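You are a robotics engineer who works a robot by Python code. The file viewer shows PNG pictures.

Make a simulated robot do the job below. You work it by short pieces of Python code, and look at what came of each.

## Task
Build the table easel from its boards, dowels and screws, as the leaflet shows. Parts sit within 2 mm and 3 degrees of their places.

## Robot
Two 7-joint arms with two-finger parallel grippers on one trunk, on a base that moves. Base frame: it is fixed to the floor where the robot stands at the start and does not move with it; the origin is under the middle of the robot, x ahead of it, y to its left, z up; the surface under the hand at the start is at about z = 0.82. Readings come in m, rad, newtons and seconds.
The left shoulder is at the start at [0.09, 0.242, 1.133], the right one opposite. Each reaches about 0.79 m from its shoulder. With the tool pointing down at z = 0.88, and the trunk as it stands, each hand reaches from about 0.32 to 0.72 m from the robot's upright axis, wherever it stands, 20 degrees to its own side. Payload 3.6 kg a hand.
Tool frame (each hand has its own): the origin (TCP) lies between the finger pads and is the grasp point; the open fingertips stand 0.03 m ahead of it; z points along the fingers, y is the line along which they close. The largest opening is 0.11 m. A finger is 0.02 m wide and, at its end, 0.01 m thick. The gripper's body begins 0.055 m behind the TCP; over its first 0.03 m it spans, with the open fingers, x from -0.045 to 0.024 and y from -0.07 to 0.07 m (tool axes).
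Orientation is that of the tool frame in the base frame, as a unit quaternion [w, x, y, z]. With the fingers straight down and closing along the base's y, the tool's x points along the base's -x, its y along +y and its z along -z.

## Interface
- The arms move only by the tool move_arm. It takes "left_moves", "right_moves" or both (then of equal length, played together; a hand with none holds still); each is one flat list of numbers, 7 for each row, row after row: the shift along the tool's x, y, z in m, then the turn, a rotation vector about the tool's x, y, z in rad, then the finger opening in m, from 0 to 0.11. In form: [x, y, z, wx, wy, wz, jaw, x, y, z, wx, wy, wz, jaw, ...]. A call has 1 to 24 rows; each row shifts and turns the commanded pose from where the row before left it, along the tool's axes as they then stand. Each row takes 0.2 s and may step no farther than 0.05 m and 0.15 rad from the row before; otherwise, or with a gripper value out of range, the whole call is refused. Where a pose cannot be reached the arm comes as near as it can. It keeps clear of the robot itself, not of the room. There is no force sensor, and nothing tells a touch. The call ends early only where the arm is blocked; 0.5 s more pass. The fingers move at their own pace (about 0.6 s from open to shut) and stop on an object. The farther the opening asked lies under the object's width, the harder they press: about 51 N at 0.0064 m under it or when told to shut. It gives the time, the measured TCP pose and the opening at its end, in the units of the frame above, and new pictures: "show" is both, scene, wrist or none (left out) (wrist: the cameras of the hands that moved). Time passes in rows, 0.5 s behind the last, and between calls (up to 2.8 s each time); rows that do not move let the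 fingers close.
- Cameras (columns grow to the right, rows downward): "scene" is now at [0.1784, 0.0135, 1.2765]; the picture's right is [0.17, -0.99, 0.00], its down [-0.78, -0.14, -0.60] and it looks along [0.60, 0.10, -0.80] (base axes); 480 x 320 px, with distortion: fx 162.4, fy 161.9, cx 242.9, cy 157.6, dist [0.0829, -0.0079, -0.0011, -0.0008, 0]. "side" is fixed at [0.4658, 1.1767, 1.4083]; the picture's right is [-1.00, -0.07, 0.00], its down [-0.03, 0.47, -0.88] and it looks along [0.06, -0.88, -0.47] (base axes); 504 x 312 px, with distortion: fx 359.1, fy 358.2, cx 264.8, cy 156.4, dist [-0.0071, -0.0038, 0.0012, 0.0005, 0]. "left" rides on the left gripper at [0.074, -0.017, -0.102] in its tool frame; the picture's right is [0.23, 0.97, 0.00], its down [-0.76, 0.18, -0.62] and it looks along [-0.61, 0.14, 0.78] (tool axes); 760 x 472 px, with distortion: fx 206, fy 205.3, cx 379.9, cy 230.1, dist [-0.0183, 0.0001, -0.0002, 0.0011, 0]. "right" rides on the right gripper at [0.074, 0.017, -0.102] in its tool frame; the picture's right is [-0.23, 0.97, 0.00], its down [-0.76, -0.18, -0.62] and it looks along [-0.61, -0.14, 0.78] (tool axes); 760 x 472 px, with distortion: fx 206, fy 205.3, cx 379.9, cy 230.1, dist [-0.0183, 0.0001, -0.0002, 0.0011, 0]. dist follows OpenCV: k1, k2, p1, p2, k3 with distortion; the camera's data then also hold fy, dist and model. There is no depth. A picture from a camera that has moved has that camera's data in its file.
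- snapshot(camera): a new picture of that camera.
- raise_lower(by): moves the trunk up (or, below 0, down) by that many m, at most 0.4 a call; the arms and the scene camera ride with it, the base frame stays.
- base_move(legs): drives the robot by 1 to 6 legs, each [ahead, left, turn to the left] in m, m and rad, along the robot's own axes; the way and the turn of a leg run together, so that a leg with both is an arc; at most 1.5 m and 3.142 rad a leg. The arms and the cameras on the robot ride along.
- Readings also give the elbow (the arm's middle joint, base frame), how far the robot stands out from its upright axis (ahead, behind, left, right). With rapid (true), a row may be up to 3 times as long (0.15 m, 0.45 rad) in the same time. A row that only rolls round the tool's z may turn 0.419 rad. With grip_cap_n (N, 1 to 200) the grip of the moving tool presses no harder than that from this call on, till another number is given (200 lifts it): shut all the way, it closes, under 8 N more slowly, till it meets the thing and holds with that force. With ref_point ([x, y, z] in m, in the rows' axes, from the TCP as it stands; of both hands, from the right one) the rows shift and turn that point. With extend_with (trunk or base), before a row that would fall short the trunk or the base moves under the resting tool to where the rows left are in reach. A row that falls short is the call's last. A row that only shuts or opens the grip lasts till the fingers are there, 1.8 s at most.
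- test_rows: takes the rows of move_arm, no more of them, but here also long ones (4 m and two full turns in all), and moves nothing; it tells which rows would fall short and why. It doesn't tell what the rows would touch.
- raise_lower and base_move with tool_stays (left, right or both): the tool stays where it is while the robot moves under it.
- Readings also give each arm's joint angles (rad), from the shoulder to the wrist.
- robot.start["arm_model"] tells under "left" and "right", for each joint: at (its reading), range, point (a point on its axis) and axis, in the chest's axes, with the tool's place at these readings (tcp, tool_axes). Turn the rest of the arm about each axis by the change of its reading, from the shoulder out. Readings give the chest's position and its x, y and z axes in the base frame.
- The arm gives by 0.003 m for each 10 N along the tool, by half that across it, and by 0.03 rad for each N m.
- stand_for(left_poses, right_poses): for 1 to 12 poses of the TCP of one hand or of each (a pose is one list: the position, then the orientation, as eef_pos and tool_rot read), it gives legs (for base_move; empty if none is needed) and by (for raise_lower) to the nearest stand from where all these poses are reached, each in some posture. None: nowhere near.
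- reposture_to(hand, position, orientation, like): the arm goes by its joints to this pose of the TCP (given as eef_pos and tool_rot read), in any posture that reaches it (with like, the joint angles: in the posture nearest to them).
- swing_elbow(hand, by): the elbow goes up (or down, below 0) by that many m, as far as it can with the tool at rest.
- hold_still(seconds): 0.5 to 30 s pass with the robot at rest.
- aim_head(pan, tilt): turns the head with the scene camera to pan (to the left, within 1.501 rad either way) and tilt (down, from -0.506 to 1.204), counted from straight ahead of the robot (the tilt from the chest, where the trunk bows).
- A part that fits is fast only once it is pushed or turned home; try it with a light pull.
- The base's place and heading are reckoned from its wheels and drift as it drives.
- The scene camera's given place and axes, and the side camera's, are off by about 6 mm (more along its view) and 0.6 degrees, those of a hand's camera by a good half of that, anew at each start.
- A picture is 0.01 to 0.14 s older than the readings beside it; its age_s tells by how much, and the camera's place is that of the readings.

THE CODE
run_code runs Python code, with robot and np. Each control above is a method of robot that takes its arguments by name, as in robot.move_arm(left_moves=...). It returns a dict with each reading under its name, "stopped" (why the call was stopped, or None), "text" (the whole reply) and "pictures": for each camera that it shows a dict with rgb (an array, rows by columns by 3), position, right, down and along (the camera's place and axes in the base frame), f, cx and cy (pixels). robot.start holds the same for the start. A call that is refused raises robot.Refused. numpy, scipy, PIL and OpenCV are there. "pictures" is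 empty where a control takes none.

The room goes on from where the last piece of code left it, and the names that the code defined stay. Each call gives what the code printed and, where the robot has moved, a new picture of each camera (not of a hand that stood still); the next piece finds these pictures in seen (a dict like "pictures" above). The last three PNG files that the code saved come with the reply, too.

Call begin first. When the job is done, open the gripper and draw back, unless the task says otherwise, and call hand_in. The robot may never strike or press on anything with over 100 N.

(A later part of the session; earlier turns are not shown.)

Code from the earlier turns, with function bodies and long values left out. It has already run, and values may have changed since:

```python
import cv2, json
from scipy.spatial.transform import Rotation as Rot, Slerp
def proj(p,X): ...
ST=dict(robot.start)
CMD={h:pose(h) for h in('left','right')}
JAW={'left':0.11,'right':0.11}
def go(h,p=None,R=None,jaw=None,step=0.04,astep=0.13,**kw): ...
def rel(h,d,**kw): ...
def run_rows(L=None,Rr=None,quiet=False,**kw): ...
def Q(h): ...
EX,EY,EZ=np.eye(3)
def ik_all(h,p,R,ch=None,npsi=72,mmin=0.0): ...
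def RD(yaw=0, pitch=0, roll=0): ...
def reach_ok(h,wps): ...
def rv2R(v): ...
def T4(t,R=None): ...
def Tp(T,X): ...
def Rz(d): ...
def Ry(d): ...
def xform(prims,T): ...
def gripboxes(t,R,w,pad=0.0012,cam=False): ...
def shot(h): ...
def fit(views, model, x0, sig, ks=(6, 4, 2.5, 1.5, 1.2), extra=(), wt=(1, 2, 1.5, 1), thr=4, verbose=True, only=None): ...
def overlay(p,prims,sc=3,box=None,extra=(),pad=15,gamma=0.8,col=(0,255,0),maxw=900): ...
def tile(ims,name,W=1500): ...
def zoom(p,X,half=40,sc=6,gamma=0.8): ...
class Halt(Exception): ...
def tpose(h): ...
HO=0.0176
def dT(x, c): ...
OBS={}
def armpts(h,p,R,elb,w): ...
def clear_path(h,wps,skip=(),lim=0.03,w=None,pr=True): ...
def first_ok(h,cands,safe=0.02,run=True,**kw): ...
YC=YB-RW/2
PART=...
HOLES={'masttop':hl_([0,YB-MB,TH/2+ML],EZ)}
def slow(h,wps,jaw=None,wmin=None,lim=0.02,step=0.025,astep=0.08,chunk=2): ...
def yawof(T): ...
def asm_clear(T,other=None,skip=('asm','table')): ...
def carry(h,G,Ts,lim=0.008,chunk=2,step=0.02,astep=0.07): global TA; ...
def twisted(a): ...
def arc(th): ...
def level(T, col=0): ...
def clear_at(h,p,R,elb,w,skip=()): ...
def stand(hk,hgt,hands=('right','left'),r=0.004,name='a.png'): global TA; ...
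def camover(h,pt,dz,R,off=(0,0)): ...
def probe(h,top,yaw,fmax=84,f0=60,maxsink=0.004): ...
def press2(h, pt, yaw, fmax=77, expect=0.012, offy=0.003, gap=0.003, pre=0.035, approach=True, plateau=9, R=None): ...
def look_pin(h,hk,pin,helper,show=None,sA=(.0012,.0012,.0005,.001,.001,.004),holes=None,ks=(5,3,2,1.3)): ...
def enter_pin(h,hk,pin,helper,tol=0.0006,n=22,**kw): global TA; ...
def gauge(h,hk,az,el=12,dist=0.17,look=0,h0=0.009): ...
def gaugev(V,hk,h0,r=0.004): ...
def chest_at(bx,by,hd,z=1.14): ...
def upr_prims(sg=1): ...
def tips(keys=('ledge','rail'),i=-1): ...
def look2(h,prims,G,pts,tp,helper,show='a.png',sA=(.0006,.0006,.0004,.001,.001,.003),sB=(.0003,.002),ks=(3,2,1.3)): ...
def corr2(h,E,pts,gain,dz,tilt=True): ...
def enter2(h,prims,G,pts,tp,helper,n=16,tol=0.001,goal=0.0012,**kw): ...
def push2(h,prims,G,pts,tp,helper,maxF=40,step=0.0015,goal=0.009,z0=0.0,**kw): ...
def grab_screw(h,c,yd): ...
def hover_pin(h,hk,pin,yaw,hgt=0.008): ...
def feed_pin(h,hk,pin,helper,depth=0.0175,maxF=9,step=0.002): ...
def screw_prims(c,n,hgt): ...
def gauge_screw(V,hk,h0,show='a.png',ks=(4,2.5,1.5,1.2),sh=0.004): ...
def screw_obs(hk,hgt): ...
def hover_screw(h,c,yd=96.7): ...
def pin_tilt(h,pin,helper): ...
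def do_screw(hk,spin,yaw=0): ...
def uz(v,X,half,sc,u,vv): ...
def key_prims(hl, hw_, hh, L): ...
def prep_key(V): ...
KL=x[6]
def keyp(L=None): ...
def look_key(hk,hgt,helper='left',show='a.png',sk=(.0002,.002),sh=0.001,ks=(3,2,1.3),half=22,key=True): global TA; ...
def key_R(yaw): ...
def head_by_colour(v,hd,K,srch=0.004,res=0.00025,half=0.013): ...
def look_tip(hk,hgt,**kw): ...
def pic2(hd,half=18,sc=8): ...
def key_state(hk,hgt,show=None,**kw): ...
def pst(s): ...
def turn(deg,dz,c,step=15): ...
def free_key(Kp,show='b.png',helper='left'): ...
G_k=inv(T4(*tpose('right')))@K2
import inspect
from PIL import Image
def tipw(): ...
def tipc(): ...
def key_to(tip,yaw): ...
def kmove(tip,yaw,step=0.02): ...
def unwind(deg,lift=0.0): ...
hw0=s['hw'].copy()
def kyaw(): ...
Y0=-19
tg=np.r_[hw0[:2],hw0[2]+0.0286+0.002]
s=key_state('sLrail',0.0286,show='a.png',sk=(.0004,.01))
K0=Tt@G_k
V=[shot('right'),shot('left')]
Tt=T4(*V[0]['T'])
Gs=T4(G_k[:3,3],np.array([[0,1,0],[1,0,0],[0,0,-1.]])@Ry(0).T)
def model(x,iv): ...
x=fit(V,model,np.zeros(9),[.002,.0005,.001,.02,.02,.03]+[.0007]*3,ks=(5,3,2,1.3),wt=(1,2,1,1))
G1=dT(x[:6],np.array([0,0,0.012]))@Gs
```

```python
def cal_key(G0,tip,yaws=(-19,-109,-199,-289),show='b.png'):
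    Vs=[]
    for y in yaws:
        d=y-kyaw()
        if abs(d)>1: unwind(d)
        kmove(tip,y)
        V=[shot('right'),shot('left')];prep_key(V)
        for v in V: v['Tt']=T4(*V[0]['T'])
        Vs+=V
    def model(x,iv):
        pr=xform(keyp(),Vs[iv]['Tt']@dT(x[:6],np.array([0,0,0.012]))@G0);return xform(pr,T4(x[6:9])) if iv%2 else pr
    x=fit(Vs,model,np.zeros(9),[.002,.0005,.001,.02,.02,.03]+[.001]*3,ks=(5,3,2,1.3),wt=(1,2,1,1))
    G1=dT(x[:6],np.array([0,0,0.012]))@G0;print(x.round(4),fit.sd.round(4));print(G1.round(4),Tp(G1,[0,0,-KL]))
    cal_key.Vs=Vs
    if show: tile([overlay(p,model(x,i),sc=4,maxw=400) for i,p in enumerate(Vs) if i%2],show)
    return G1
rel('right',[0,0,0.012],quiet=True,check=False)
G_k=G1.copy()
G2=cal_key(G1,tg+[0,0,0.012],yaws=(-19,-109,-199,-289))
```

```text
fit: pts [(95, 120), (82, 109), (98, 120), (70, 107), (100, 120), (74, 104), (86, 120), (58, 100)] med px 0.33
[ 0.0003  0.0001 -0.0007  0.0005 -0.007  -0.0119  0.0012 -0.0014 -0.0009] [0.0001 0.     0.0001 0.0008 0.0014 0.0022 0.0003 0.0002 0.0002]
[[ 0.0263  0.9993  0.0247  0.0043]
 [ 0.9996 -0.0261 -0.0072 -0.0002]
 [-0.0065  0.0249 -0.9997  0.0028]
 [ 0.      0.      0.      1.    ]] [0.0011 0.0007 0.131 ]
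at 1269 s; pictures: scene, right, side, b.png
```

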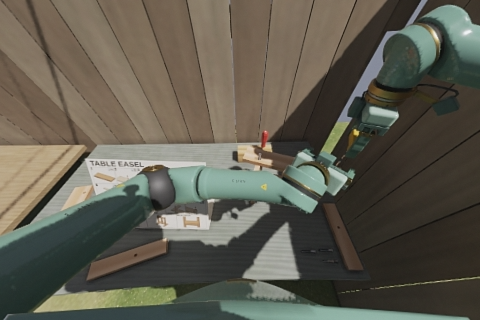

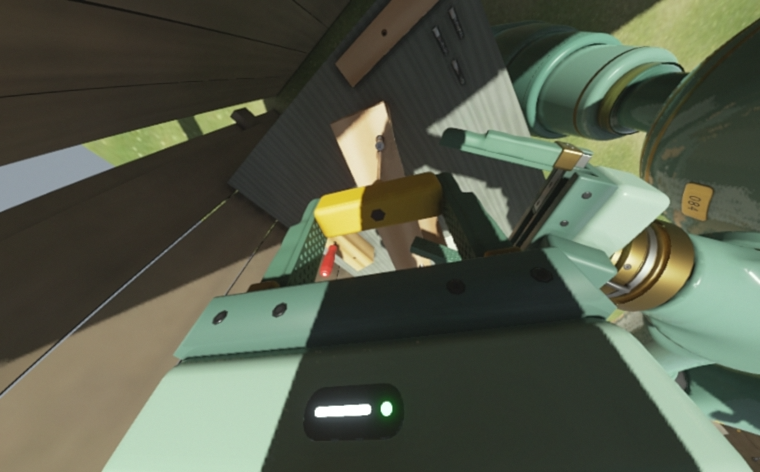

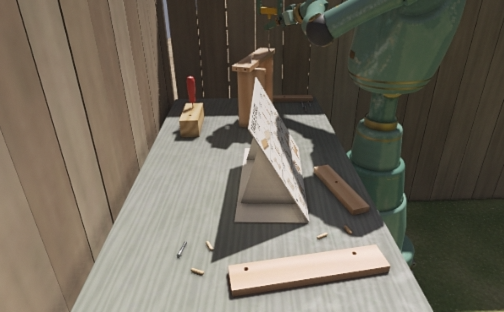

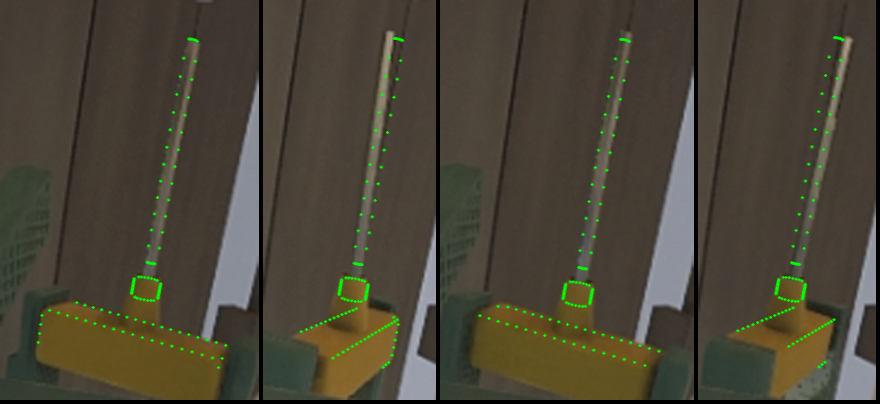

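```python
def shank_off(v,K,s0,s1,half=0.007):
    a=K[:3,2];tip=Tp(K,[0,0,-KL]);d=tip-v['position'];u=np.cross(a,d);u/=np.linalg.norm(u);g=np.arange(-half,half+1e-9,0.0001);ss=np.linspace(s0,s1,40)
    X=(tip+ss[:,None,None]*a+g[None,:,None]*u).reshape(-1,3);uv=proj(v,X).reshape(len(ss),len(g),2).astype(np.float32)
    im=cv2.remap(np.asarray(v['rgb']).astype(np.float32),uv[...,0],uv[...,1],cv2.INTER_CUBIC).mean(2).mean(0)
    w=np.clip(im-np.median(np.r_[im[:15],im[-15:]]),0,None);w=np.where(w>0.3*w.max(),w,0)
    return (w*g).sum()/w.sum(),u,im
def cal_shank(Vs,G):
    out=[]
    for s0,s1 in((0.003,0.022),(0.05,0.075)):
        A=[];b=[]
        for v in Vs[1::2]:
            o,u,im=shank_off(v,v['Tt']@G,s0,s1);ut=v['Tt'][:3,:3].T@u;A.append([ut[0],ut[1],1]);b.append(o)
        A,b=np.array(A),np.array(b);x=np.linalg.lstsq(A,b,rcond=None)[0];print('offs',(b*1000).round(2),'sol',(x*1000).round(2),'res',((A@x-b)*1000).round(2));out.append(x[:2])
    return out
o=cal_shank(cal_key.Vs,G2)
tile([zoom(v,Tp(v['Tt']@G2,[0,0,-KL]),14,12,0.7) for v in cal_key.Vs[1::2]],'a.png')
```

```text
offs [ 0.87 -2.87  0.52  2.44] sol [-2.57 -0.71  0.24] res [-0.46  0.46 -0.46  0.46]
offs [-0.11 -0.94  0.09  1.51] sol [-1.12 -0.5   0.14] res [ 0.15 -0.15  0.15 -0.15]
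at 1269 s; pictures: a.png
```

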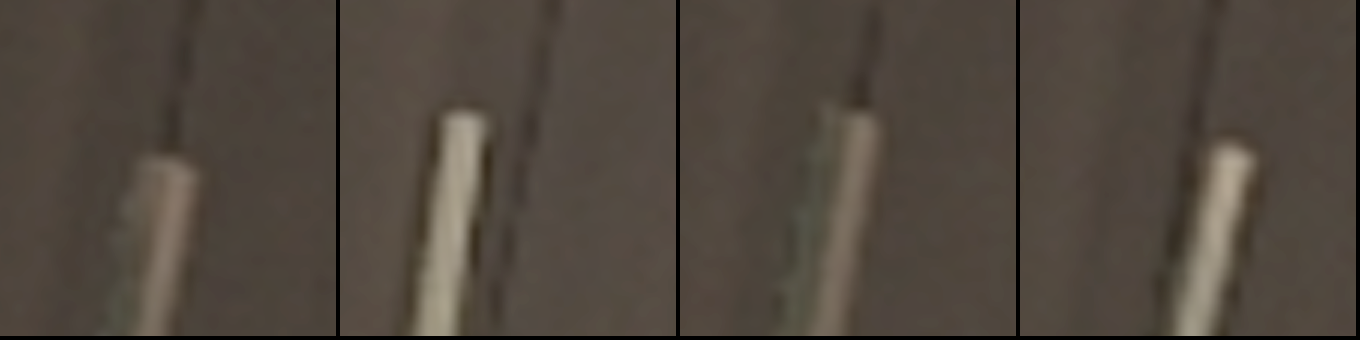

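```python
def setG(top,tip,ang=0):
    z=np.array(top)-np.array(tip);z/=np.linalg.norm(z);x=np.array([np.sin(np.radians(ang)),np.cos(np.radians(ang)),0]);x-=z*(x@z);x/=np.linalg.norm(x)
    G=np.eye(4);G[:3,:3]=np.c_[x,np.cross(z,x),z];G[:3,3]=top;return G
G_k=setG([0.0043,-0.0002,0.0028],[-0.0018,-0.0001,0.1309],1.0);print(Tp(G_k,[0,0,-KL]))
def kfine(tip,yaw,tol=0.0005,n=4):
    tip=np.array(tip);aim=tip.copy()
    for i in range(n):
        kmove(aim,yaw);e=tipw()-tip
        if np.linalg.norm(e[:2])<tol and abs(e[2])<0.001: break
        aim=aim-e*0.8
    kfine.aim=aim;return e,i
Y0=-13.6;unwind(Y0-kyaw())
C=np.array([0.5646,-0.4120]);HZ=hw0[2];hg=0.0285
print(kfine(np.r_[C,HZ+hg+0.0015],Y0),kfine.aim)
a=kfine.aim.copy()
for dz in (0.003,0.005,0.0065):
    kmove(a-[0,0,dz],Y0);t=tipw();print(dz,'tip h',round((t[2]-HZ)*1000,1),'xy',((t[:2]-C)*1000).round(1),'lag',((t-tipc())*1000).round(1))
    if t[2]-tipc()[2]>0.002: break
s=key_state('sLrail',hg,show='a.png');pst(s)
```

```text
[-0.0018 -0.0001  0.1308]
(array([0.002 , 0.0004, 0.0009]), 3) [ 0.5638 -0.4132  1.1121]
0.003 tip h 27.4 xy [ 0.8 -0.1] lag [1.6 1.1 0.7]
0.005 tip h 24.6 xy [ 0.1 -0.2] lag [ 0.8  1.  -0. ]
0.0065 tip h 24.9 xy [-0.   0.5] lag [0.7 1.7 1.8]
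  tip h 24.8 head 28.6 off [ 0.6 -0.1] lag [-0.1  1.8  1.8] frame [ 563.9 -411.3] -12.15 w 0.0752
at 1276 s; pictures: scene, right, side, a.png
```

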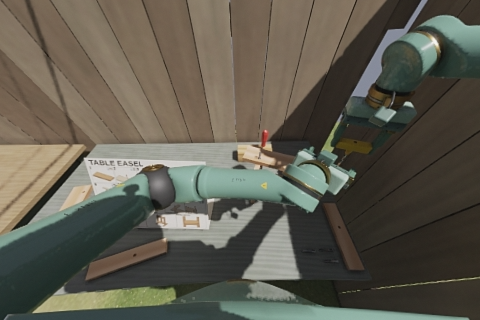

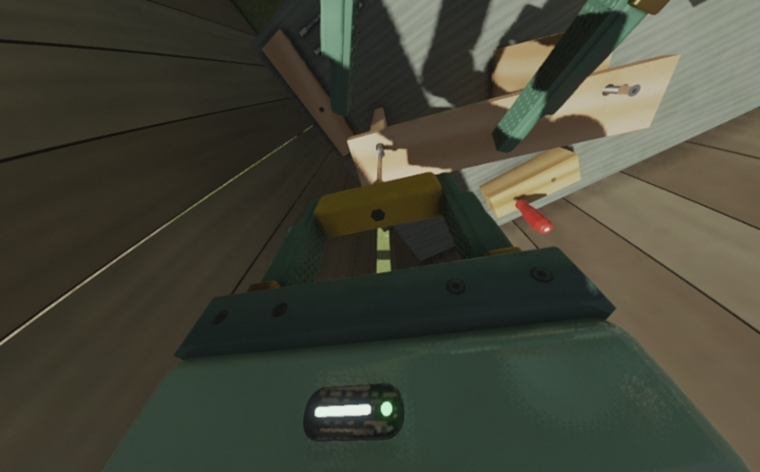

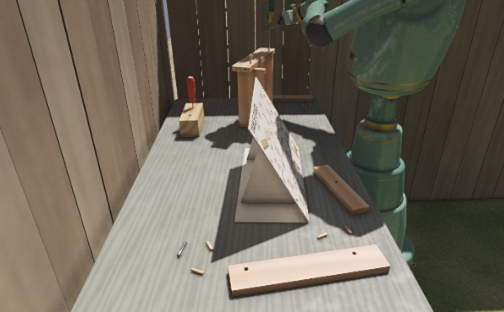

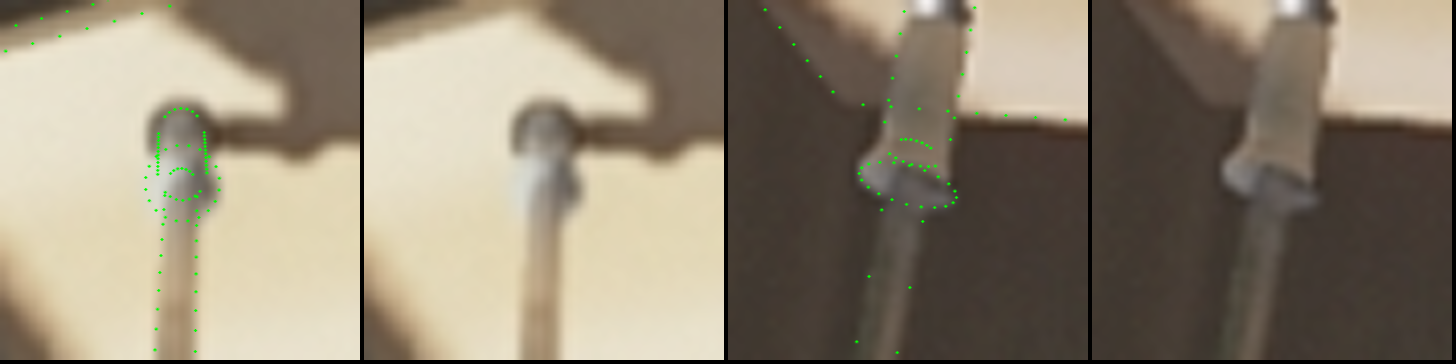

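```python
def turn(deg,dz,c,step=15):
    n=max(1,int(np.ceil(abs(deg)/step)));p0,R0=CMD['right'];wps=[]
    for t in np.arange(1,n+1)/n:
        Rz_=Rz(-deg*t);wps.append((np.r_[c[:2],0]+Rz_@(p0-np.r_[c[:2],0])+[0,0,dz*t],Rz_@R0))
    rows=[];p,R=p0,R0
    for p1,R1 in wps:
        rv=Rot.from_matrix(R.T@R1).as_rotvec();rows.append(list(R.T@(p1-p))+list(rv)+[JAW['right']]);p,R=p1,R1
    r=run_rows(Rr=rows,quiet=True,**({'rapid':True} if step>8.5 else {}))
    if r['bad']: raise Halt('turn ended early')
    return r
def twist():
    return np.degrees(Rot.from_matrix(tpose('right')[1]@CMD['right'][1].T).as_rotvec())[2]
kmove(np.r_[C,tipc()[2]],Y0)
for i in range(2):
    turn(150,-0.00125,C);t=tipw();print('tip h',round((t[2]-HZ)*1000,1),'xy',((t[:2]-C)*1000).round(1),'lag',((t-tipc())*1000).round(1),'twist',round(twist(),2),ST['right_width'])
s=key_state('sLrail',0.026,show='a.png');pst(s);print(kyaw(),Q('right'))
```

```text
tip h 24.4 xy [0.2 0.3] lag [0.2 0.3 2.5] twist 0.66 0.0752
tip h 23.3 xy [-0.5  0.2] lag [-0.5  0.2  2.7] twist 0.76 0.0752
  tip h 24.2 head 25.9 off [ 0.5 -0.3] lag [-1.5  1.2  2.7] frame [ 563.8 -411.4] -12.09 w 0.0752
-313.6010635302142 [ 1.656  0.97  -1.548  1.836 -2.224  2.072  2.592]
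at 1282 s; pictures: scene, right, side, a.png
```

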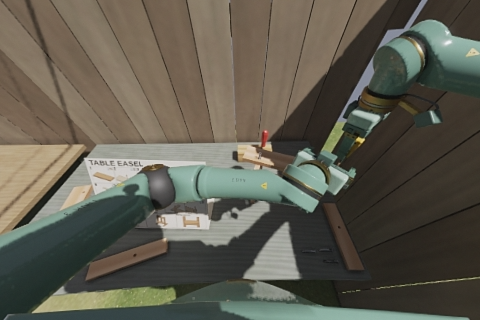

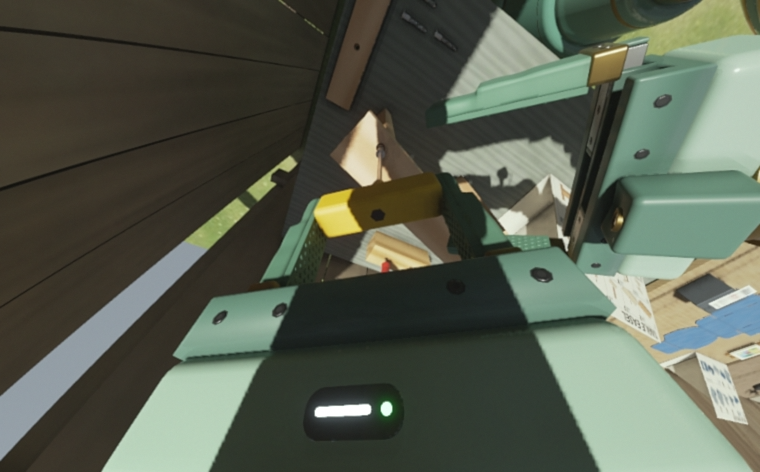

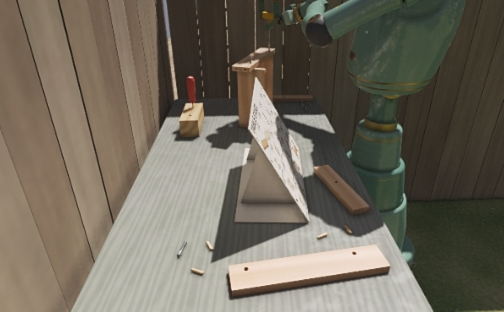

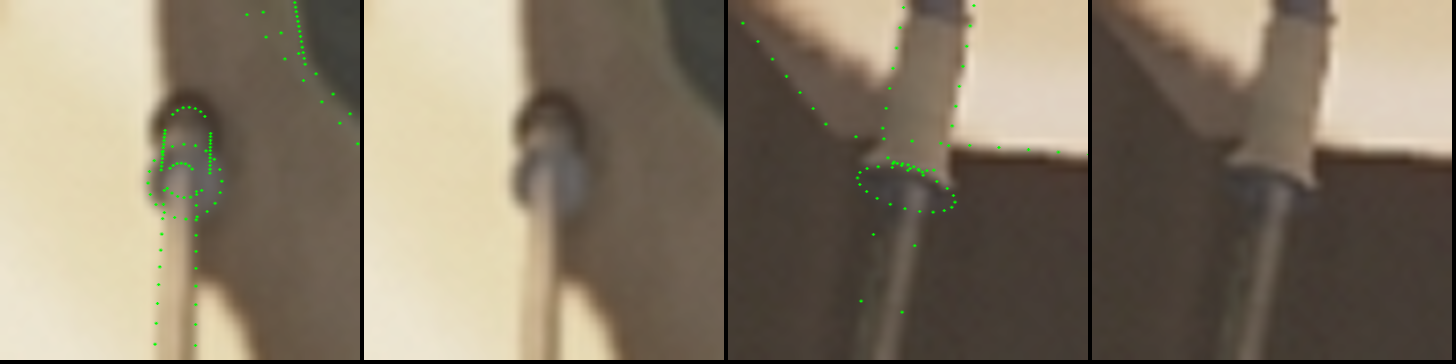

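```python
SC=dict(hk='sLrail',C=C.copy(),HZ=HZ,th=0.0232,Y0=-13.6,n=2,log=[])
def tiph(): return tipw()[2]-SC['HZ']
def reenter():
    C,HZ,th=SC['C'],SC['HZ'],SC['th'];top=HZ+th+0.0037
    for att,(dx,dy,dyaw) in enumerate([(0,0,0),(0,0,0),(0,0,12),(0,0,-12),(.001,0,0),(-.001,0,0),(0,.001,0),(0,-.001,0)]):
        c=C+[dx,dy];Y=SC['Y0']+dyaw
        kmove(np.r_[c,top+0.002],Y)
        kmove(np.r_[c,HZ+th-0.0015],Y,step=0.004);t=tipw();h=t[2]-HZ
        if h<th+0.0017:
            if att: kmove(np.r_[C,HZ+th-0.0015],Y)
            return att,h,t[:2]-C
        print('   miss',att,round(h*1000,1),((t[:2]-C)*1000).round(1))
    kmove(np.r_[C,top+0.003],SC['Y0'])
    raise Halt('no entry')
def backoff():
    turn(-3,0.0,SC['C'],step=8);rel('right',[0,0,0.0105],quiet=True,check=False,step=0.006)
    t=tipw()
    if t[2]-tipc()[2]<-0.002: raise Halt('key stuck')
    y=kyaw()-3;k=np.floor((SC.get('ymax',-5)-y)/60);SC['Y0']=y+60*k+1.0;unwind(SC['Y0']-kyaw())
def stroke(deg=300,pitch=0.0025,look=True):
    backoff();att,h0,e0=reenter()
    turn(deg,-pitch*deg/360,SC['C']);t=tipw();h1=t[2]-SC['HZ'];tw=twist()
    SC['th']=0.6*h1+0.4*(0.5*(h0+SC['th'])-pitch*deg/360);SC['n']+=1
    print('stroke',SC['n'],'att',att,'h %.1f->%.1f'%(h0*1000,h1*1000),'xy',(e0*1000).round(1),((t[:2]-SC['C'])*1000).round(1),'lag %.1f twist %.2f'%((t[2]-tipc()[2])*1000,tw),'w',ST['right_width'],'yaw %.0f'%kyaw())
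    if abs(ST['right_width']-0.0752)>0.0008: raise Halt('grip changed')
    if look:
        s=key_state(SC['hk'],SC['th']+0.0037,show='a.png');pst(s);SC['log'].append(s)
        d=s['hw'][:2]-SC['log'][0]['hw'][:2]
        if np.linalg.norm(d)>0.0015: raise Halt('frame moved')
import time;t0=time.time()
for i in range(3): stroke()
print(time.time()-t0)
```

```text
stroke 3 att 0 h 23.1->20.5 xy [-0.1  0.4] [-0.8  0.8] lag 0.9 twist 0.66 w 0.0751 yaw -313
  tip h 20.0 head 23.7 off [ 0.5 -0.5] lag [-0.9  1.8  0.8] frame [ 563.3 -410.7] -12.25 w 0.0751
   miss 0 23.7 [2.1 0.6]
   miss 1 24.8 [2.1 1. ]
   miss 2 22.5 [-0.5  0.6]
   miss 3 23.5 [0.9 1.5]
   miss 4 23.9 [4. 1.]
   miss 5 23.5 [0.7 1.1]
   miss 6 24.1 [0.9 2.6]
stroke 4 att 7 h 20.6->19.1 xy [-0.8  0.4] [-2.5  1.7] lag 1.9 twist 0.99 w 0.0751 yaw -312
  tip h 19.8 head 21.2 off [ 0.6 -0.5] lag [-1.4  1.4  1.9] frame [ 562.  -409.8] -13.02 w 0.0751
Traceback (most recent call last):
  File "code214", line 31, in <module>
    for i in range(3): stroke()
                       ~~~~~~^^
  File "code214", line 29, in stroke
    if np.linalg.norm(d)>0.0015: raise Halt('frame moved')
                                 ^^^^^^^^^^^^^^^^^^^^^^^^^
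Halt: frame moved
at 1313 s; pictures: scene, right, side, a.png
```

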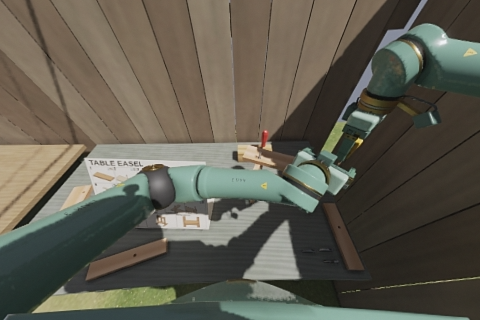

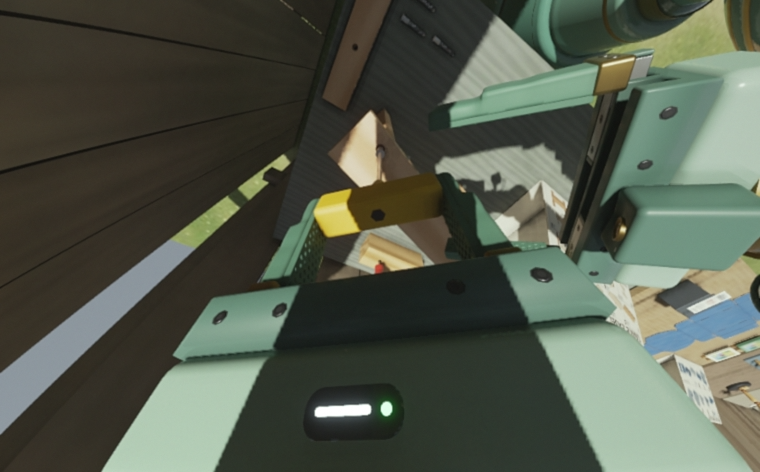

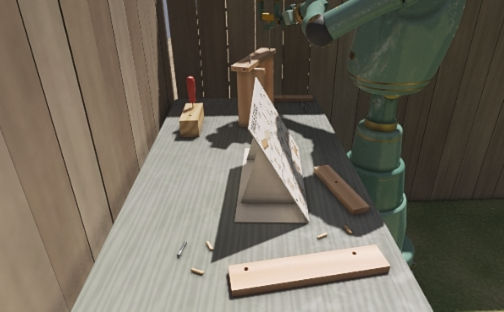

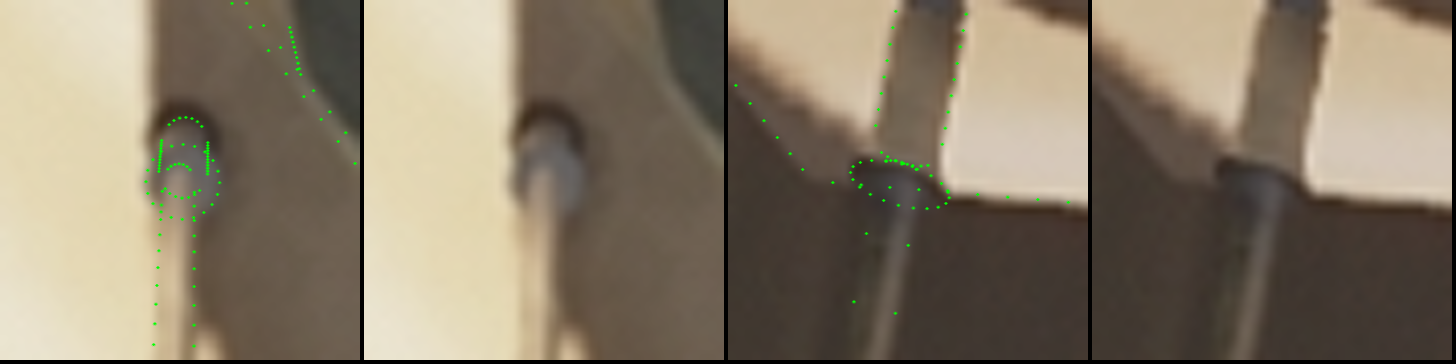

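```python
SC['C']=look_key.TA[:3,3][:2]*0+SC['log'][-1]['hw'][:2]+[0.0005,-0.0004]
TA=look_key.TA.copy()
backoff();print(kyaw(),SC['Y0'])
h1=Tp(TA,HOLES['sLrail'][1]);h2=Tp(TA,HOLES['sLledge'][1]);print(h1,h2,TA.round(4),YC,HO)
print(Q('left'),ST['left_elbow'],CMD['left'])
```

```text
-10.628393577250648 -10.603190590642498
[ 0.562  -0.4098  1.0819] [ 0.6176 -0.1714  1.0818] [[-0.0009  0.9743 -0.2253  0.6154]
 [ 0.0015 -0.2253 -0.9743 -0.1698]
 [-1.     -0.0012 -0.0013  0.9431]
 [ 0.      0.      0.      1.    ]] 0.02055 0.0176
[ 1.042 -0.108 -1.501  1.703  0.415 -1.326  1.494] [0.3778, 0.0456, 1.238] (array([ 0.5188, -0.3514,  1.1975]), array([[-0.3205,  0.6157,  0.7199],
       [ 0.2504,  0.788 , -0.5624],
       [-0.9135, -0.    , -0.4067]]))
at 1318 s; pictures: scene, right, side
```

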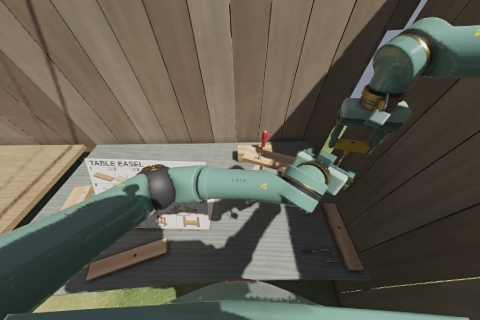

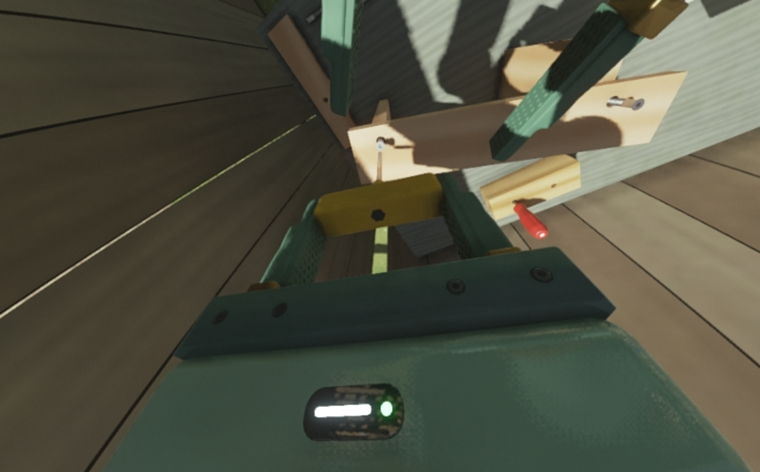

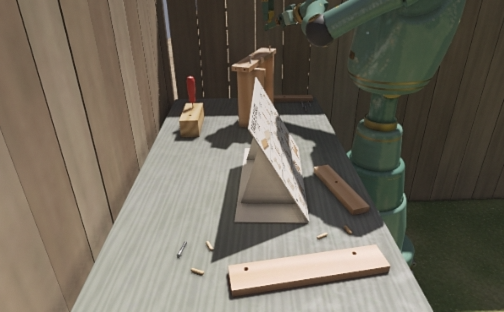

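```python
print(HOLES['sLrail'],HOLES['sLledge'],PART['uL'][0]);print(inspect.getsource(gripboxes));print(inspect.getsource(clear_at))
def holdpose(T,h1,h2,jaw=0.1,pitch=50,lift=0.0,daz=0):
    m=(np.array(h1)+np.array(h2))/2;m[1]=YC;c=Tp(T,m);az=np.degrees(np.arctan2(T[1,1],T[0,1]));az=(az+90)%180-90
    R=RD(az+daz,pitch);return c+[0,0,lift]-R@np.array([0.008,0,0.03]),R
pH,RH=holdpose(TA,HOLES['sLrail'][1],HOLES['sLledge'][1],lift=0.02);print(pH,RH)
wp=first_ok('left',[[(CMD['left'][0]+[0,0.05,0],None),(pH+[0,0,0.04],RH),(pH,RH)]],run=False,safe=0.003)
```

```text
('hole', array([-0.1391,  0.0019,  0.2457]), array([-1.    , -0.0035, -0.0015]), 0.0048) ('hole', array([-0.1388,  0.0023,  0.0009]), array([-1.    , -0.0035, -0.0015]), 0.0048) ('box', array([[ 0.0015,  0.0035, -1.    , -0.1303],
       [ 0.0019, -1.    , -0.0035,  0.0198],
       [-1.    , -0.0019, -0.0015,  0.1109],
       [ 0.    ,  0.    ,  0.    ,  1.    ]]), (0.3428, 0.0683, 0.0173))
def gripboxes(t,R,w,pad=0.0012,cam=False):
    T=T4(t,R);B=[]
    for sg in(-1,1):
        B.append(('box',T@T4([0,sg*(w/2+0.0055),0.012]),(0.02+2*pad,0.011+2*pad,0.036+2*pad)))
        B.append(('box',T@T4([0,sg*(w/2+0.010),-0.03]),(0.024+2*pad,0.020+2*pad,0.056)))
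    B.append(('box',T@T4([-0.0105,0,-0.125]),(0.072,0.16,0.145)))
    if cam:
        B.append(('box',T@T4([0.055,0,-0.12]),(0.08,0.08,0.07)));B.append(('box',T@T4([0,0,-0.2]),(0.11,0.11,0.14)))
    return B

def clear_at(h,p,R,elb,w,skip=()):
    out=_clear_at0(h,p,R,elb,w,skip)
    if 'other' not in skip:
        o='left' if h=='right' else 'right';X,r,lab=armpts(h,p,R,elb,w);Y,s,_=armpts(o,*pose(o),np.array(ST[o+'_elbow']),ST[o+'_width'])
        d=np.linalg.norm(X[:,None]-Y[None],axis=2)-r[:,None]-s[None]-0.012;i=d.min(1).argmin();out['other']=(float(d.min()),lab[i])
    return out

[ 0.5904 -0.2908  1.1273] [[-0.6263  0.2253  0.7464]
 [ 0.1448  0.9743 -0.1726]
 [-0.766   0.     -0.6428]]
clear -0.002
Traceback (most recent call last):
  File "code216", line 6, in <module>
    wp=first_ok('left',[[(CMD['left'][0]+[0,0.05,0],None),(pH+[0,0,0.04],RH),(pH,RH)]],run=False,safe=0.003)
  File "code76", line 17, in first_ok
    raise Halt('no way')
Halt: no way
at 1318 s; pictures: none, as the robot has not moved
```

```python
wps=[(CMD['left'][0]+[0,0.05,0],None),(pH+[0,0,0.04],RH),(pH,RH)]
print(clear_path('left',wps,lim=0.05)); print(list(OBS))
print(reach_ok('left',wps))
```

```text
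near {'asm': (0.018, 'hand', [0.59, -0.29, 1.13]), 'sLledge': (0.048, 'hand', [0.59, -0.29, 1.13]), 'other': (-0.002, 'hand', [0.59, -0.29, 1.17])}
-0.002
['leaflet', 'table', 'block', 'tools', 'fenceR', 'table2', 'asm', 'foot1', 'fenceB', 'sLledge', 'sLrail']
(True, 'every row is in reach')
at 1318 s; pictures: scene, side
```

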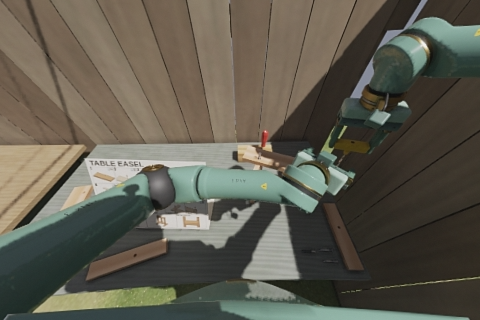

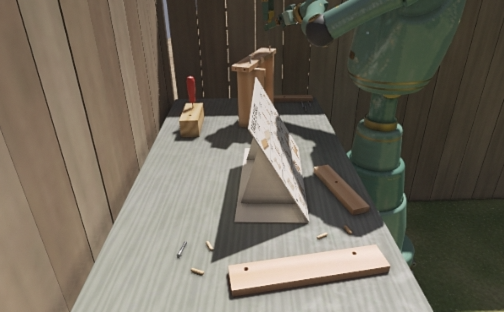

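```python
def holdpose(T,hk,ho,frac=0.62,pitch=65,lift=0.0,daz=0):
    a,b=HOLES[hk][1],HOLES[ho][1];m=a+(b-a)*frac;m[1]=YC;c=Tp(T,m);az=np.degrees(np.arctan2(T[1,1],T[0,1]));az=(az+90)%180-90
    R=RD(az+daz,pitch);return c+[0,0,lift]-R@np.array([0.008,0,0.03]),R
def sweep_clear(p,R,w,hw):
    X,r,_=armpts('left',p,R,None,w);m=9
    for y in range(0,360,20):
        for hh in(-0.004,0.03):
            Y,s,_=armpts('right',*key_to(hw+[0,0,hh],y),None,0.075);m=min(m,(np.linalg.norm(X[:,None]-Y[None],axis=2)-r[:,None]-s[None]).min())
    return m
for hk,ho in(('sLrail','sLledge'),('sLledge','sLrail')):
  for pitch in(55,65,75):
    for frac in(0.5,0.6,0.7):
        p,R=holdpose(TA,hk,ho,frac,pitch);o=ik_all('left',p,R,npsi=36)
        print(hk,pitch,frac,round(sweep_clear(p,R,0.06,Tp(TA,HOLES[hk][1])),3),{k:round(v[0],3) for k,v in clear_at('left',p+[0,0,0.01],R,None,0.06,('other',)).items() if v[0]<0.04},round(max([x[0] for x in o] or [-1]),2))
```

```text
sLrail 55 0.5 0.006 {'asm': 0.008} 0.24
sLrail 55 0.6 0.026 {'asm': 0.008} 0.32
sLrail 55 0.7 0.05 {'asm': 0.008, 'sLledge': 0.019} 0.39
sLrail 65 0.5 0.016 {'asm': 0.008} 0.26
sLrail 65 0.6 0.034 {'asm': 0.008} 0.34
sLrail 65 0.7 0.055 {'asm': 0.008, 'sLledge': 0.021} 0.41
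sLrail 75 0.5 0.03 {'asm': 0.008} 0.27
sLrail 75 0.6 0.045 {'asm': 0.008} 0.34
sLrail 75 0.7 0.064 {'asm': 0.008, 'sLledge': 0.021} 0.42
sLledge 55 0.5 0.005 {'asm': 0.008} 0.24
sLledge 55 0.6 0.027 {'asm': 0.008} 0.16
sLledge 55 0.7 0.05 {'asm': 0.008, 'sLrail': 0.025} 0.08
sLledge 65 0.5 0.017 {'asm': 0.008} 0.26
sLledge 65 0.6 0.034 {'asm': 0.008} 0.19
sLledge 65 0.7 0.055 {'asm': 0.008, 'sLrail': 0.026} 0.11
sLledge 75 0.5 0.031 {'asm': 0.008} 0.27
sLledge 75 0.6 0.045 {'asm': 0.008} 0.19
sLledge 75 0.7 0.064 {'asm': 0.008, 'sLrail': 0.026} 0.11
at 1318 s; pictures: none, as the robot has not moved
```

```python
def hold_down(p,R,F=25,h='left'):
    # p,R: pose of nominal first touch
    f=R[:,2].copy();f[2]=0;f/=np.linalg.norm(f)
    go(h,p+[0,0,0.004],R,quiet=True,check=False,step=0.01);z0=None
    for i in range(8):
        lag=tpose(h)[0]-CMD[h][0];Fn=lag[2]/0.00019
        if Fn>F-5: break
        d=0.004 if Fn<5 else min(0.004,(F-Fn)*0.00019)
        r=go(h,CMD[h][0]-EZ*d+f*(0.33*d if (Fn>5 or i>0) else 0),R,quiet=True,check=False,step=0.002)
        if r['bad']: raise Halt('blocked')
    print('  hold: z above nominal %.1f mm, lag'%((tpose(h)[0][2]-p[2])*1000),(lag*1000).round(1),'F~%.0f'%Fn)
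pH,RH=holdpose(TA,'sLrail','sLledge',0.6,60)
wp=first_ok('left',[[(CMD['left'][0]+[0,0.06,0],None),(pH+[-0.02,0,0.04],RH),(pH+[0,0,0.02],RH)]],run=False,safe=0.003)
slow('left',wp,jaw=0.06,lim=0.003)
hold_down(pH,RH)
s=key_state('sLrail',0.0225,show='a.png');pst(s)
```

```text
ok, clearance 0.018
left at [ 0.5921 -0.2635  1.1242] [ 0.92  -0.072 -1.436  1.513  0.347 -1.527  1.707] elb [0.3602, 0.0542, 1.204] clear 0.157 asm w 0.0604
  hold: z above nominal 2.2 mm, lag [-0.6  1.7  5.5] F~29
  tip h 28.7 head 22.2 off [ 4.7 -2. ] lag [-0.7  1.9  0.7] frame [ 560.3 -409.5] -13.22 w 0.0751
at 1326 s; pictures: scene, left, side, a.png
```

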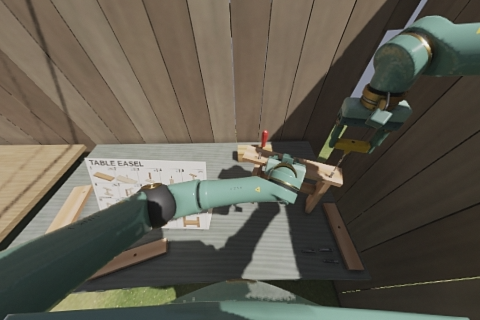

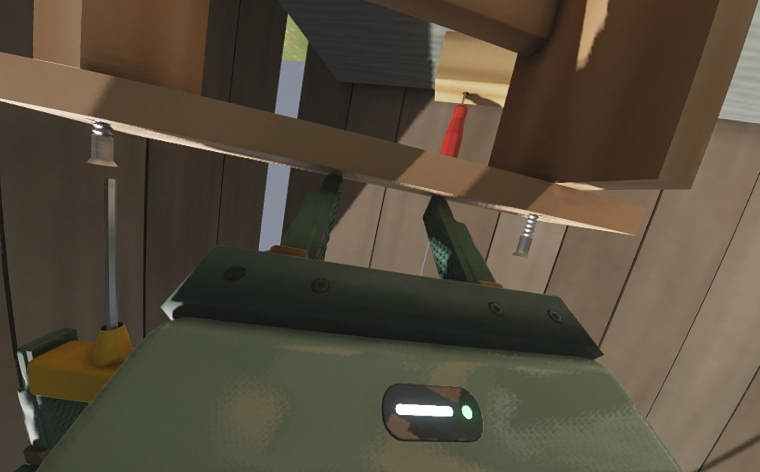

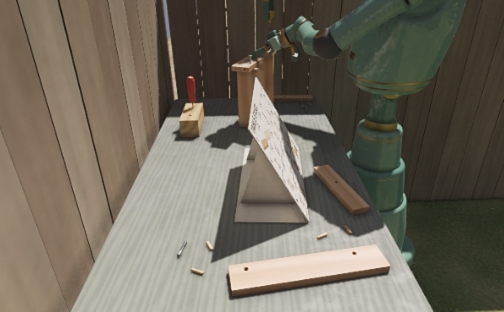

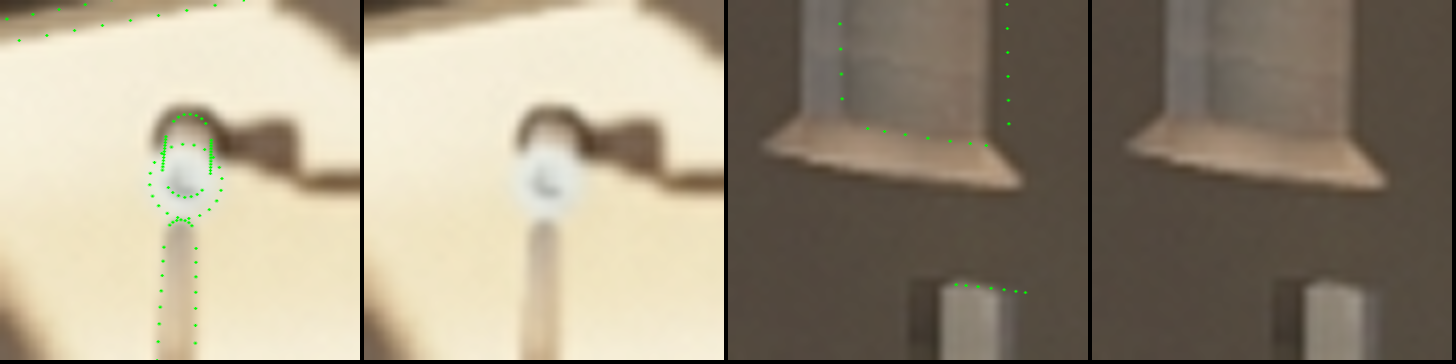

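```python
def sideim(v,hw,z0=-0.004,z1=0.04,half=0.012,res=0.0001):
    d=hw-v['position'];d[2]=0;d/=np.linalg.norm(d);u=np.cross(d,EZ);g=np.arange(-half,half+1e-9,res);zs=np.arange(z1,z0-1e-9,-res)
    X=(hw+zs[:,None,None]*EZ+g[None,:,None]*u).reshape(-1,3);uv=proj(v,X).reshape(len(zs),len(g),2).astype(np.float32)
    im=cv2.remap(np.asarray(v['rgb']),uv[...,0],uv[...,1],cv2.INTER_CUBIC);sideim.u=u;sideim.g=g;sideim.zs=zs;return im
def sidepic(v,hw,z0=-0.004,z1=0.04,half=0.012,res=0.0001,gamma=0.7):
    im=(255*(sideim(v,hw,z0,z1,half,res)/255.)**gamma).astype(np.uint8).copy()
    for z in np.arange(np.ceil(z0*1000),z1*1000):
        r=int(round((z1-z/1000)/res));cv2.line(im,(0,r),(14 if z%5==0 else 6,r),(0,255,0));cv2.line(im,(im.shape[1]-(14 if z%5==0 else 6),r),(im.shape[1],r),(0,255,0))
        if z%5==0: cv2.putText(im,'%d'%z,(16,r+4),0,0.4,(0,255,0))
    for x in np.arange(-10,11):
        c=int(round((x/1000+half)/res));cv2.line(im,(c,0),(c,14 if x%5==0 else 6),(0,255,0));cv2.line(im,(c,im.shape[0]-(14 if x%5==0 else 6)),(c,im.shape[0]),(0,255,0))
    return im
s=key_state('sLrail',0.0222,helper=None);pst(s);hw=s['hw']
SC['C']=hw[:2]+[0.0005,-0.0004];kmove(np.r_[SC['C'],HZ+0.0245],SC['Y0']);print((tipw()-hw)*1000)
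s=key_state('sLrail',0.0222,helper=None,show='b.png');pst(s)
Image.fromarray(sidepic(shot('left'),hw)).resize((482,882)).save('a.png');print(sideim.u)
```

```text
tip h 28.6 head 22.8 off [ 4.9 -2.1] lag [-0.7  1.9  0.7] frame [ 560.2 -409.5] -13.26 w 0.0751
[ 0.8392  0.9956 26.1433]
  tip h 25.9 head 22.6 off [1.  1.3] lag [0.5 1.6 1.6] frame [ 560.  -409.7] -13.23 w 0.0751
[-0.8654 -0.5012  0.    ]
at 1328 s; pictures: scene, side, b.png, a.png
```

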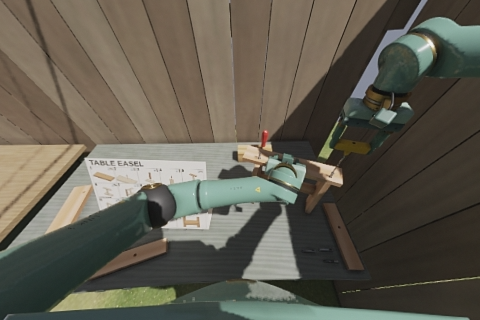

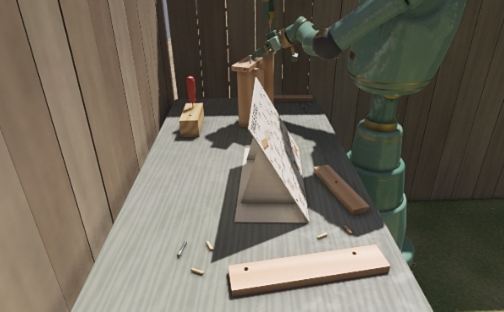

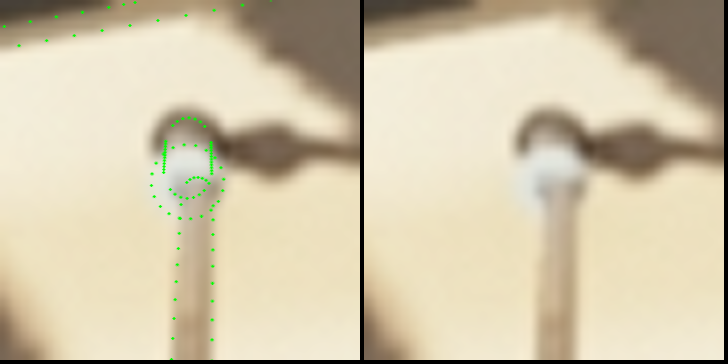

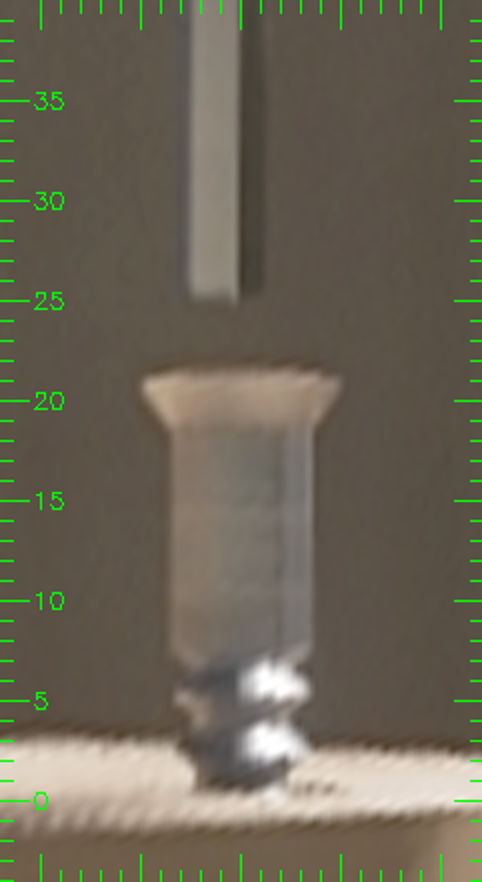

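```python
SC['C']=hw[:2]+[0.00045,-0.0002];SC['th']=0.0184;SC['bias']=np.array([0.0008,0.0009]);SC['log']=[];SC['out']=True
def reenter():
    C,HZ,th=SC['C'],SC['HZ'],SC['th'];top=HZ+th+0.0037
    for att,(dx,dy,dyaw) in enumerate([(0,0,0),(0,0,0),(0,0,-10),(0,0,10),(0,0,-20),(0,0,-30),(.001,0,0),(-.001,0,0),(0,.001,0),(0,-.001,0)]):
        c=C+[dx,dy];Y=SC['Y0']+dyaw
        kmove(np.r_[c-SC['bias'],top+0.0015],Y);e=(tipw()-tipc())[:2];SC['bias']+=0.4*(e-SC['bias'])
        kmove(np.r_[c-SC['bias'],HZ+th-0.0015],Y,step=0.003);t=tipw();h=t[2]-HZ
        if h<th+0.0017: return att,h,t[:2]-C
        print('   miss',att,round(h*1000,1),((t[:2]-C)*1000).round(1))
    kmove(np.r_[C,top+0.003],SC['Y0'])
    raise Halt('no entry')
def backoff():
    back=max(3,twist()+2)
    turn(-back,0.0,tipc()[:2],step=8);rel('right',[0,0,0.0105],quiet=True,check=False,step=0.006)
    t=tipw()
    if t[2]-tipc()[2]<-0.002: raise Halt('key stuck')
    y=kyaw()-1;k=np.floor((SC.get('ymax',-2)-y)/60);SC['Y0']=y+60*k;unwind(SC['Y0']-kyaw());SC['out']=True
def stroke(deg=300,pitch=0.003,look=True):
    if not SC.get('out'): backoff()
    att,h0,e0=reenter();SC['out']=False;deg=min(deg,kyaw()+326)
    turn(deg,-pitch*deg/360,tipc()[:2]);t=tipw();h1=t[2]-SC['HZ'];tw=twist()
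    SC['th']=0.6*h1+0.4*(0.5*(h0+SC['th'])-pitch*deg/360);SC['n']+=1;SC['tw']=tw
    print('stroke',SC['n'],'att',att,'h %.1f->%.1f'%(h0*1000,h1*1000),'xy',(e0*1000).round(1),((t[:2]-SC['C'])*1000).round(1),'lag %.1f twist %.2f'%((t[2]-tipc()[2])*1000,tw),'w',ST['right_width'],'yaw %.0f'%kyaw(),'bias',(SC['bias']*1000).round(1))
    if abs(ST['right_width']-0.0752)>0.0008: raise Halt('grip changed')
    if look:
        s=key_state(SC['hk'],SC['th']+0.0037,helper=None);pst(s);SC['log'].append(s);SC.setdefault('ims',[]).append(sidepic(shot('left'),np.r_[SC['C'],SC['HZ']],z1=0.032))
        Image.fromarray(np.hstack(SC['ims'][-6:])).save('a.png')
        d=s['hw'][:2]-SC['log'][0]['hw'][:2]
        if np.linalg.norm(d)>0.0015: raise Halt('frame moved')
t0=time.time()
for i in range(2): stroke()
print(time.time()-t0)
```

```text
stroke 5 att 0 h 18.8->16.2 xy [ 0.2 -0.5] [-0.8 -0.8] lag 1.8 twist 0.52 w 0.0751 yaw -311 bias [0.9 0.9]
  tip h 16.6 head 20.8 off [ 0.2 -0.5] lag [0.4 0.4 1.8] frame [ 559.7 -410. ] -13.16 w 0.0751
stroke 6 att 0 h 16.4->14.4 xy [-0.2  0.2] [-2.   0.7] lag 2.3 twist 0.75 w 0.0751 yaw -309 bias [0.8 1. ]
  tip h 15.1 head 18.3 off [-0.7  0.2] lag [-0.3  1.5  2.3] frame [ 559.4 -409.1] -13.29 w 0.0751
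58.45773696899414
at 1344 s; pictures: scene, right, side, a.png
```

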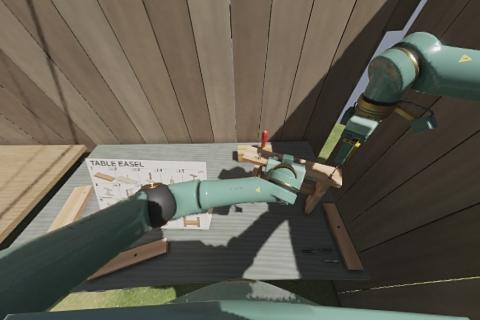

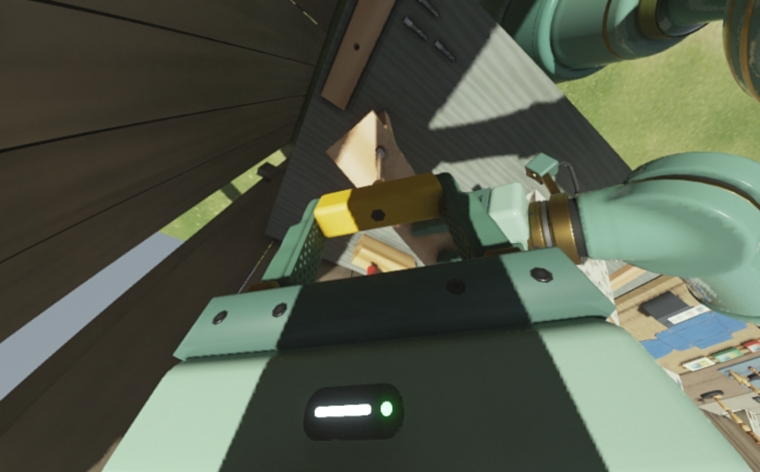

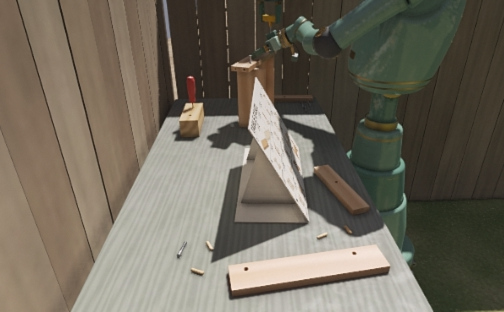

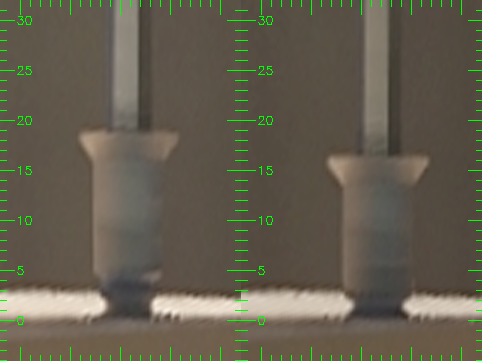

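```python
def stroke(deg=300,pitch=0.003,look=True):
    if not SC.get('out'): backoff()
    att,h0,e0=reenter();SC['out']=False;deg=min(deg,kyaw()+326)
    turn(deg,-pitch*deg/360,tipc()[:2]);t=tipw();h1=t[2]-SC['HZ'];tw=twist()
    SC['th']=0.6*h1+0.4*(0.5*(h0+SC['th'])-pitch*deg/360);SC['n']+=1;SC['tw']=tw
    msg='stroke %d att %d h %.1f->%.1f xy %s lag %.1f twist %.2f w %.4f yaw %.0f'%(SC['n'],att,h0*1000,h1*1000,(e0*1000).round(1),(t[2]-tipc()[2])*1000,tw,ST['right_width'],kyaw())
    if look:
        s=key_state(SC['hk'],SC['th']+0.0037,helper=None);SC['log'].append(s);msg+=' frame %s %.2f'%((s['hw'][:2]*1000).round(1),s['yaw'])
        SC.setdefault('ims',[]).append(sidepic(shot('left'),np.r_[SC['C'],SC['HZ']],z1=0.032));Image.fromarray(np.hstack(SC['ims'][-6:])).save('a.png')
    print(msg)
    if abs(ST['right_width']-0.0752)>0.0008: raise Halt('grip changed')
    if look:
        d=s['hw'][:2]+SC.get('off',np.array([0.00045,-0.0002]))-SC['C']
        if np.linalg.norm(d)>0.002: raise Halt('frame moved')
        SC['C']=SC['C']+0.5*d
        global TA;TA=look_key.TA.copy()
for i in range(5): stroke()
```

```text
miss 0 16.4 [0.2 0.2]
   miss 1 16.7 [-0.4 -0.4]
stroke 7 att 2 h 15.5->16.6 xy [-0.1  1.8] lag 6.4 twist 0.50 w 0.0751 yaw -317 frame [ 559. -409.] -13.40
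   miss 0 16.9 [0.9 0.9]
   miss 1 16.7 [1.  0.7]
   miss 2 17.0 [-0.4  0.9]
stroke 8 att 3 h 16.4->14.0 xy [-0.2  0.4] lag 3.1 twist 1.46 w 0.0752 yaw -305 frame [ 558.6 -409.1] -13.53
   miss 0 16.4 [-0.3  2. ]
   miss 1 15.7 [-0.2  1.1]
   miss 2 15.7 [0.2 1.9]
   miss 3 16.4 [0.1 0.4]
stroke 9 att 4 h 15.2->12.4 xy [-0.5  0.6] lag 2.8 twist 1.67 w 0.0752 yaw -322 frame [ 557.4 -408. ] -13.89
   miss 0 16.4 [-1.3  0.1]
   miss 1 19.1 [ 0.3 -0.5]
   miss 2 18.3 [-1.5  0.8]
   miss 3 19.3 [0.5 0.6]
   miss 4 19.5 [ 0.6 -0.7]
   miss 5 19.7 [0.7 0.2]
   miss 6 19.3 [ 1.3 -0.3]
   miss 7 16.1 [-1.8  0.4]
   miss 8 19.2 [-0.3  1.8]
   miss 9 19.0 [ 0.4 -0.4]
Traceback (most recent call last):
  File "code222", line 17, in <module>
    for i in range(5): stroke()
                       ~~~~~~^^
  File "code222", line 3, in stroke
    att,h0,e0=reenter();SC['out']=False;deg=min(deg,kyaw()+326)
              ~~~~~~~^^
  File "code221", line 11, in reenter
    raise Halt('no entry')
Halt: no entry
at 1414 s; pictures: scene, right, side, a.png
```

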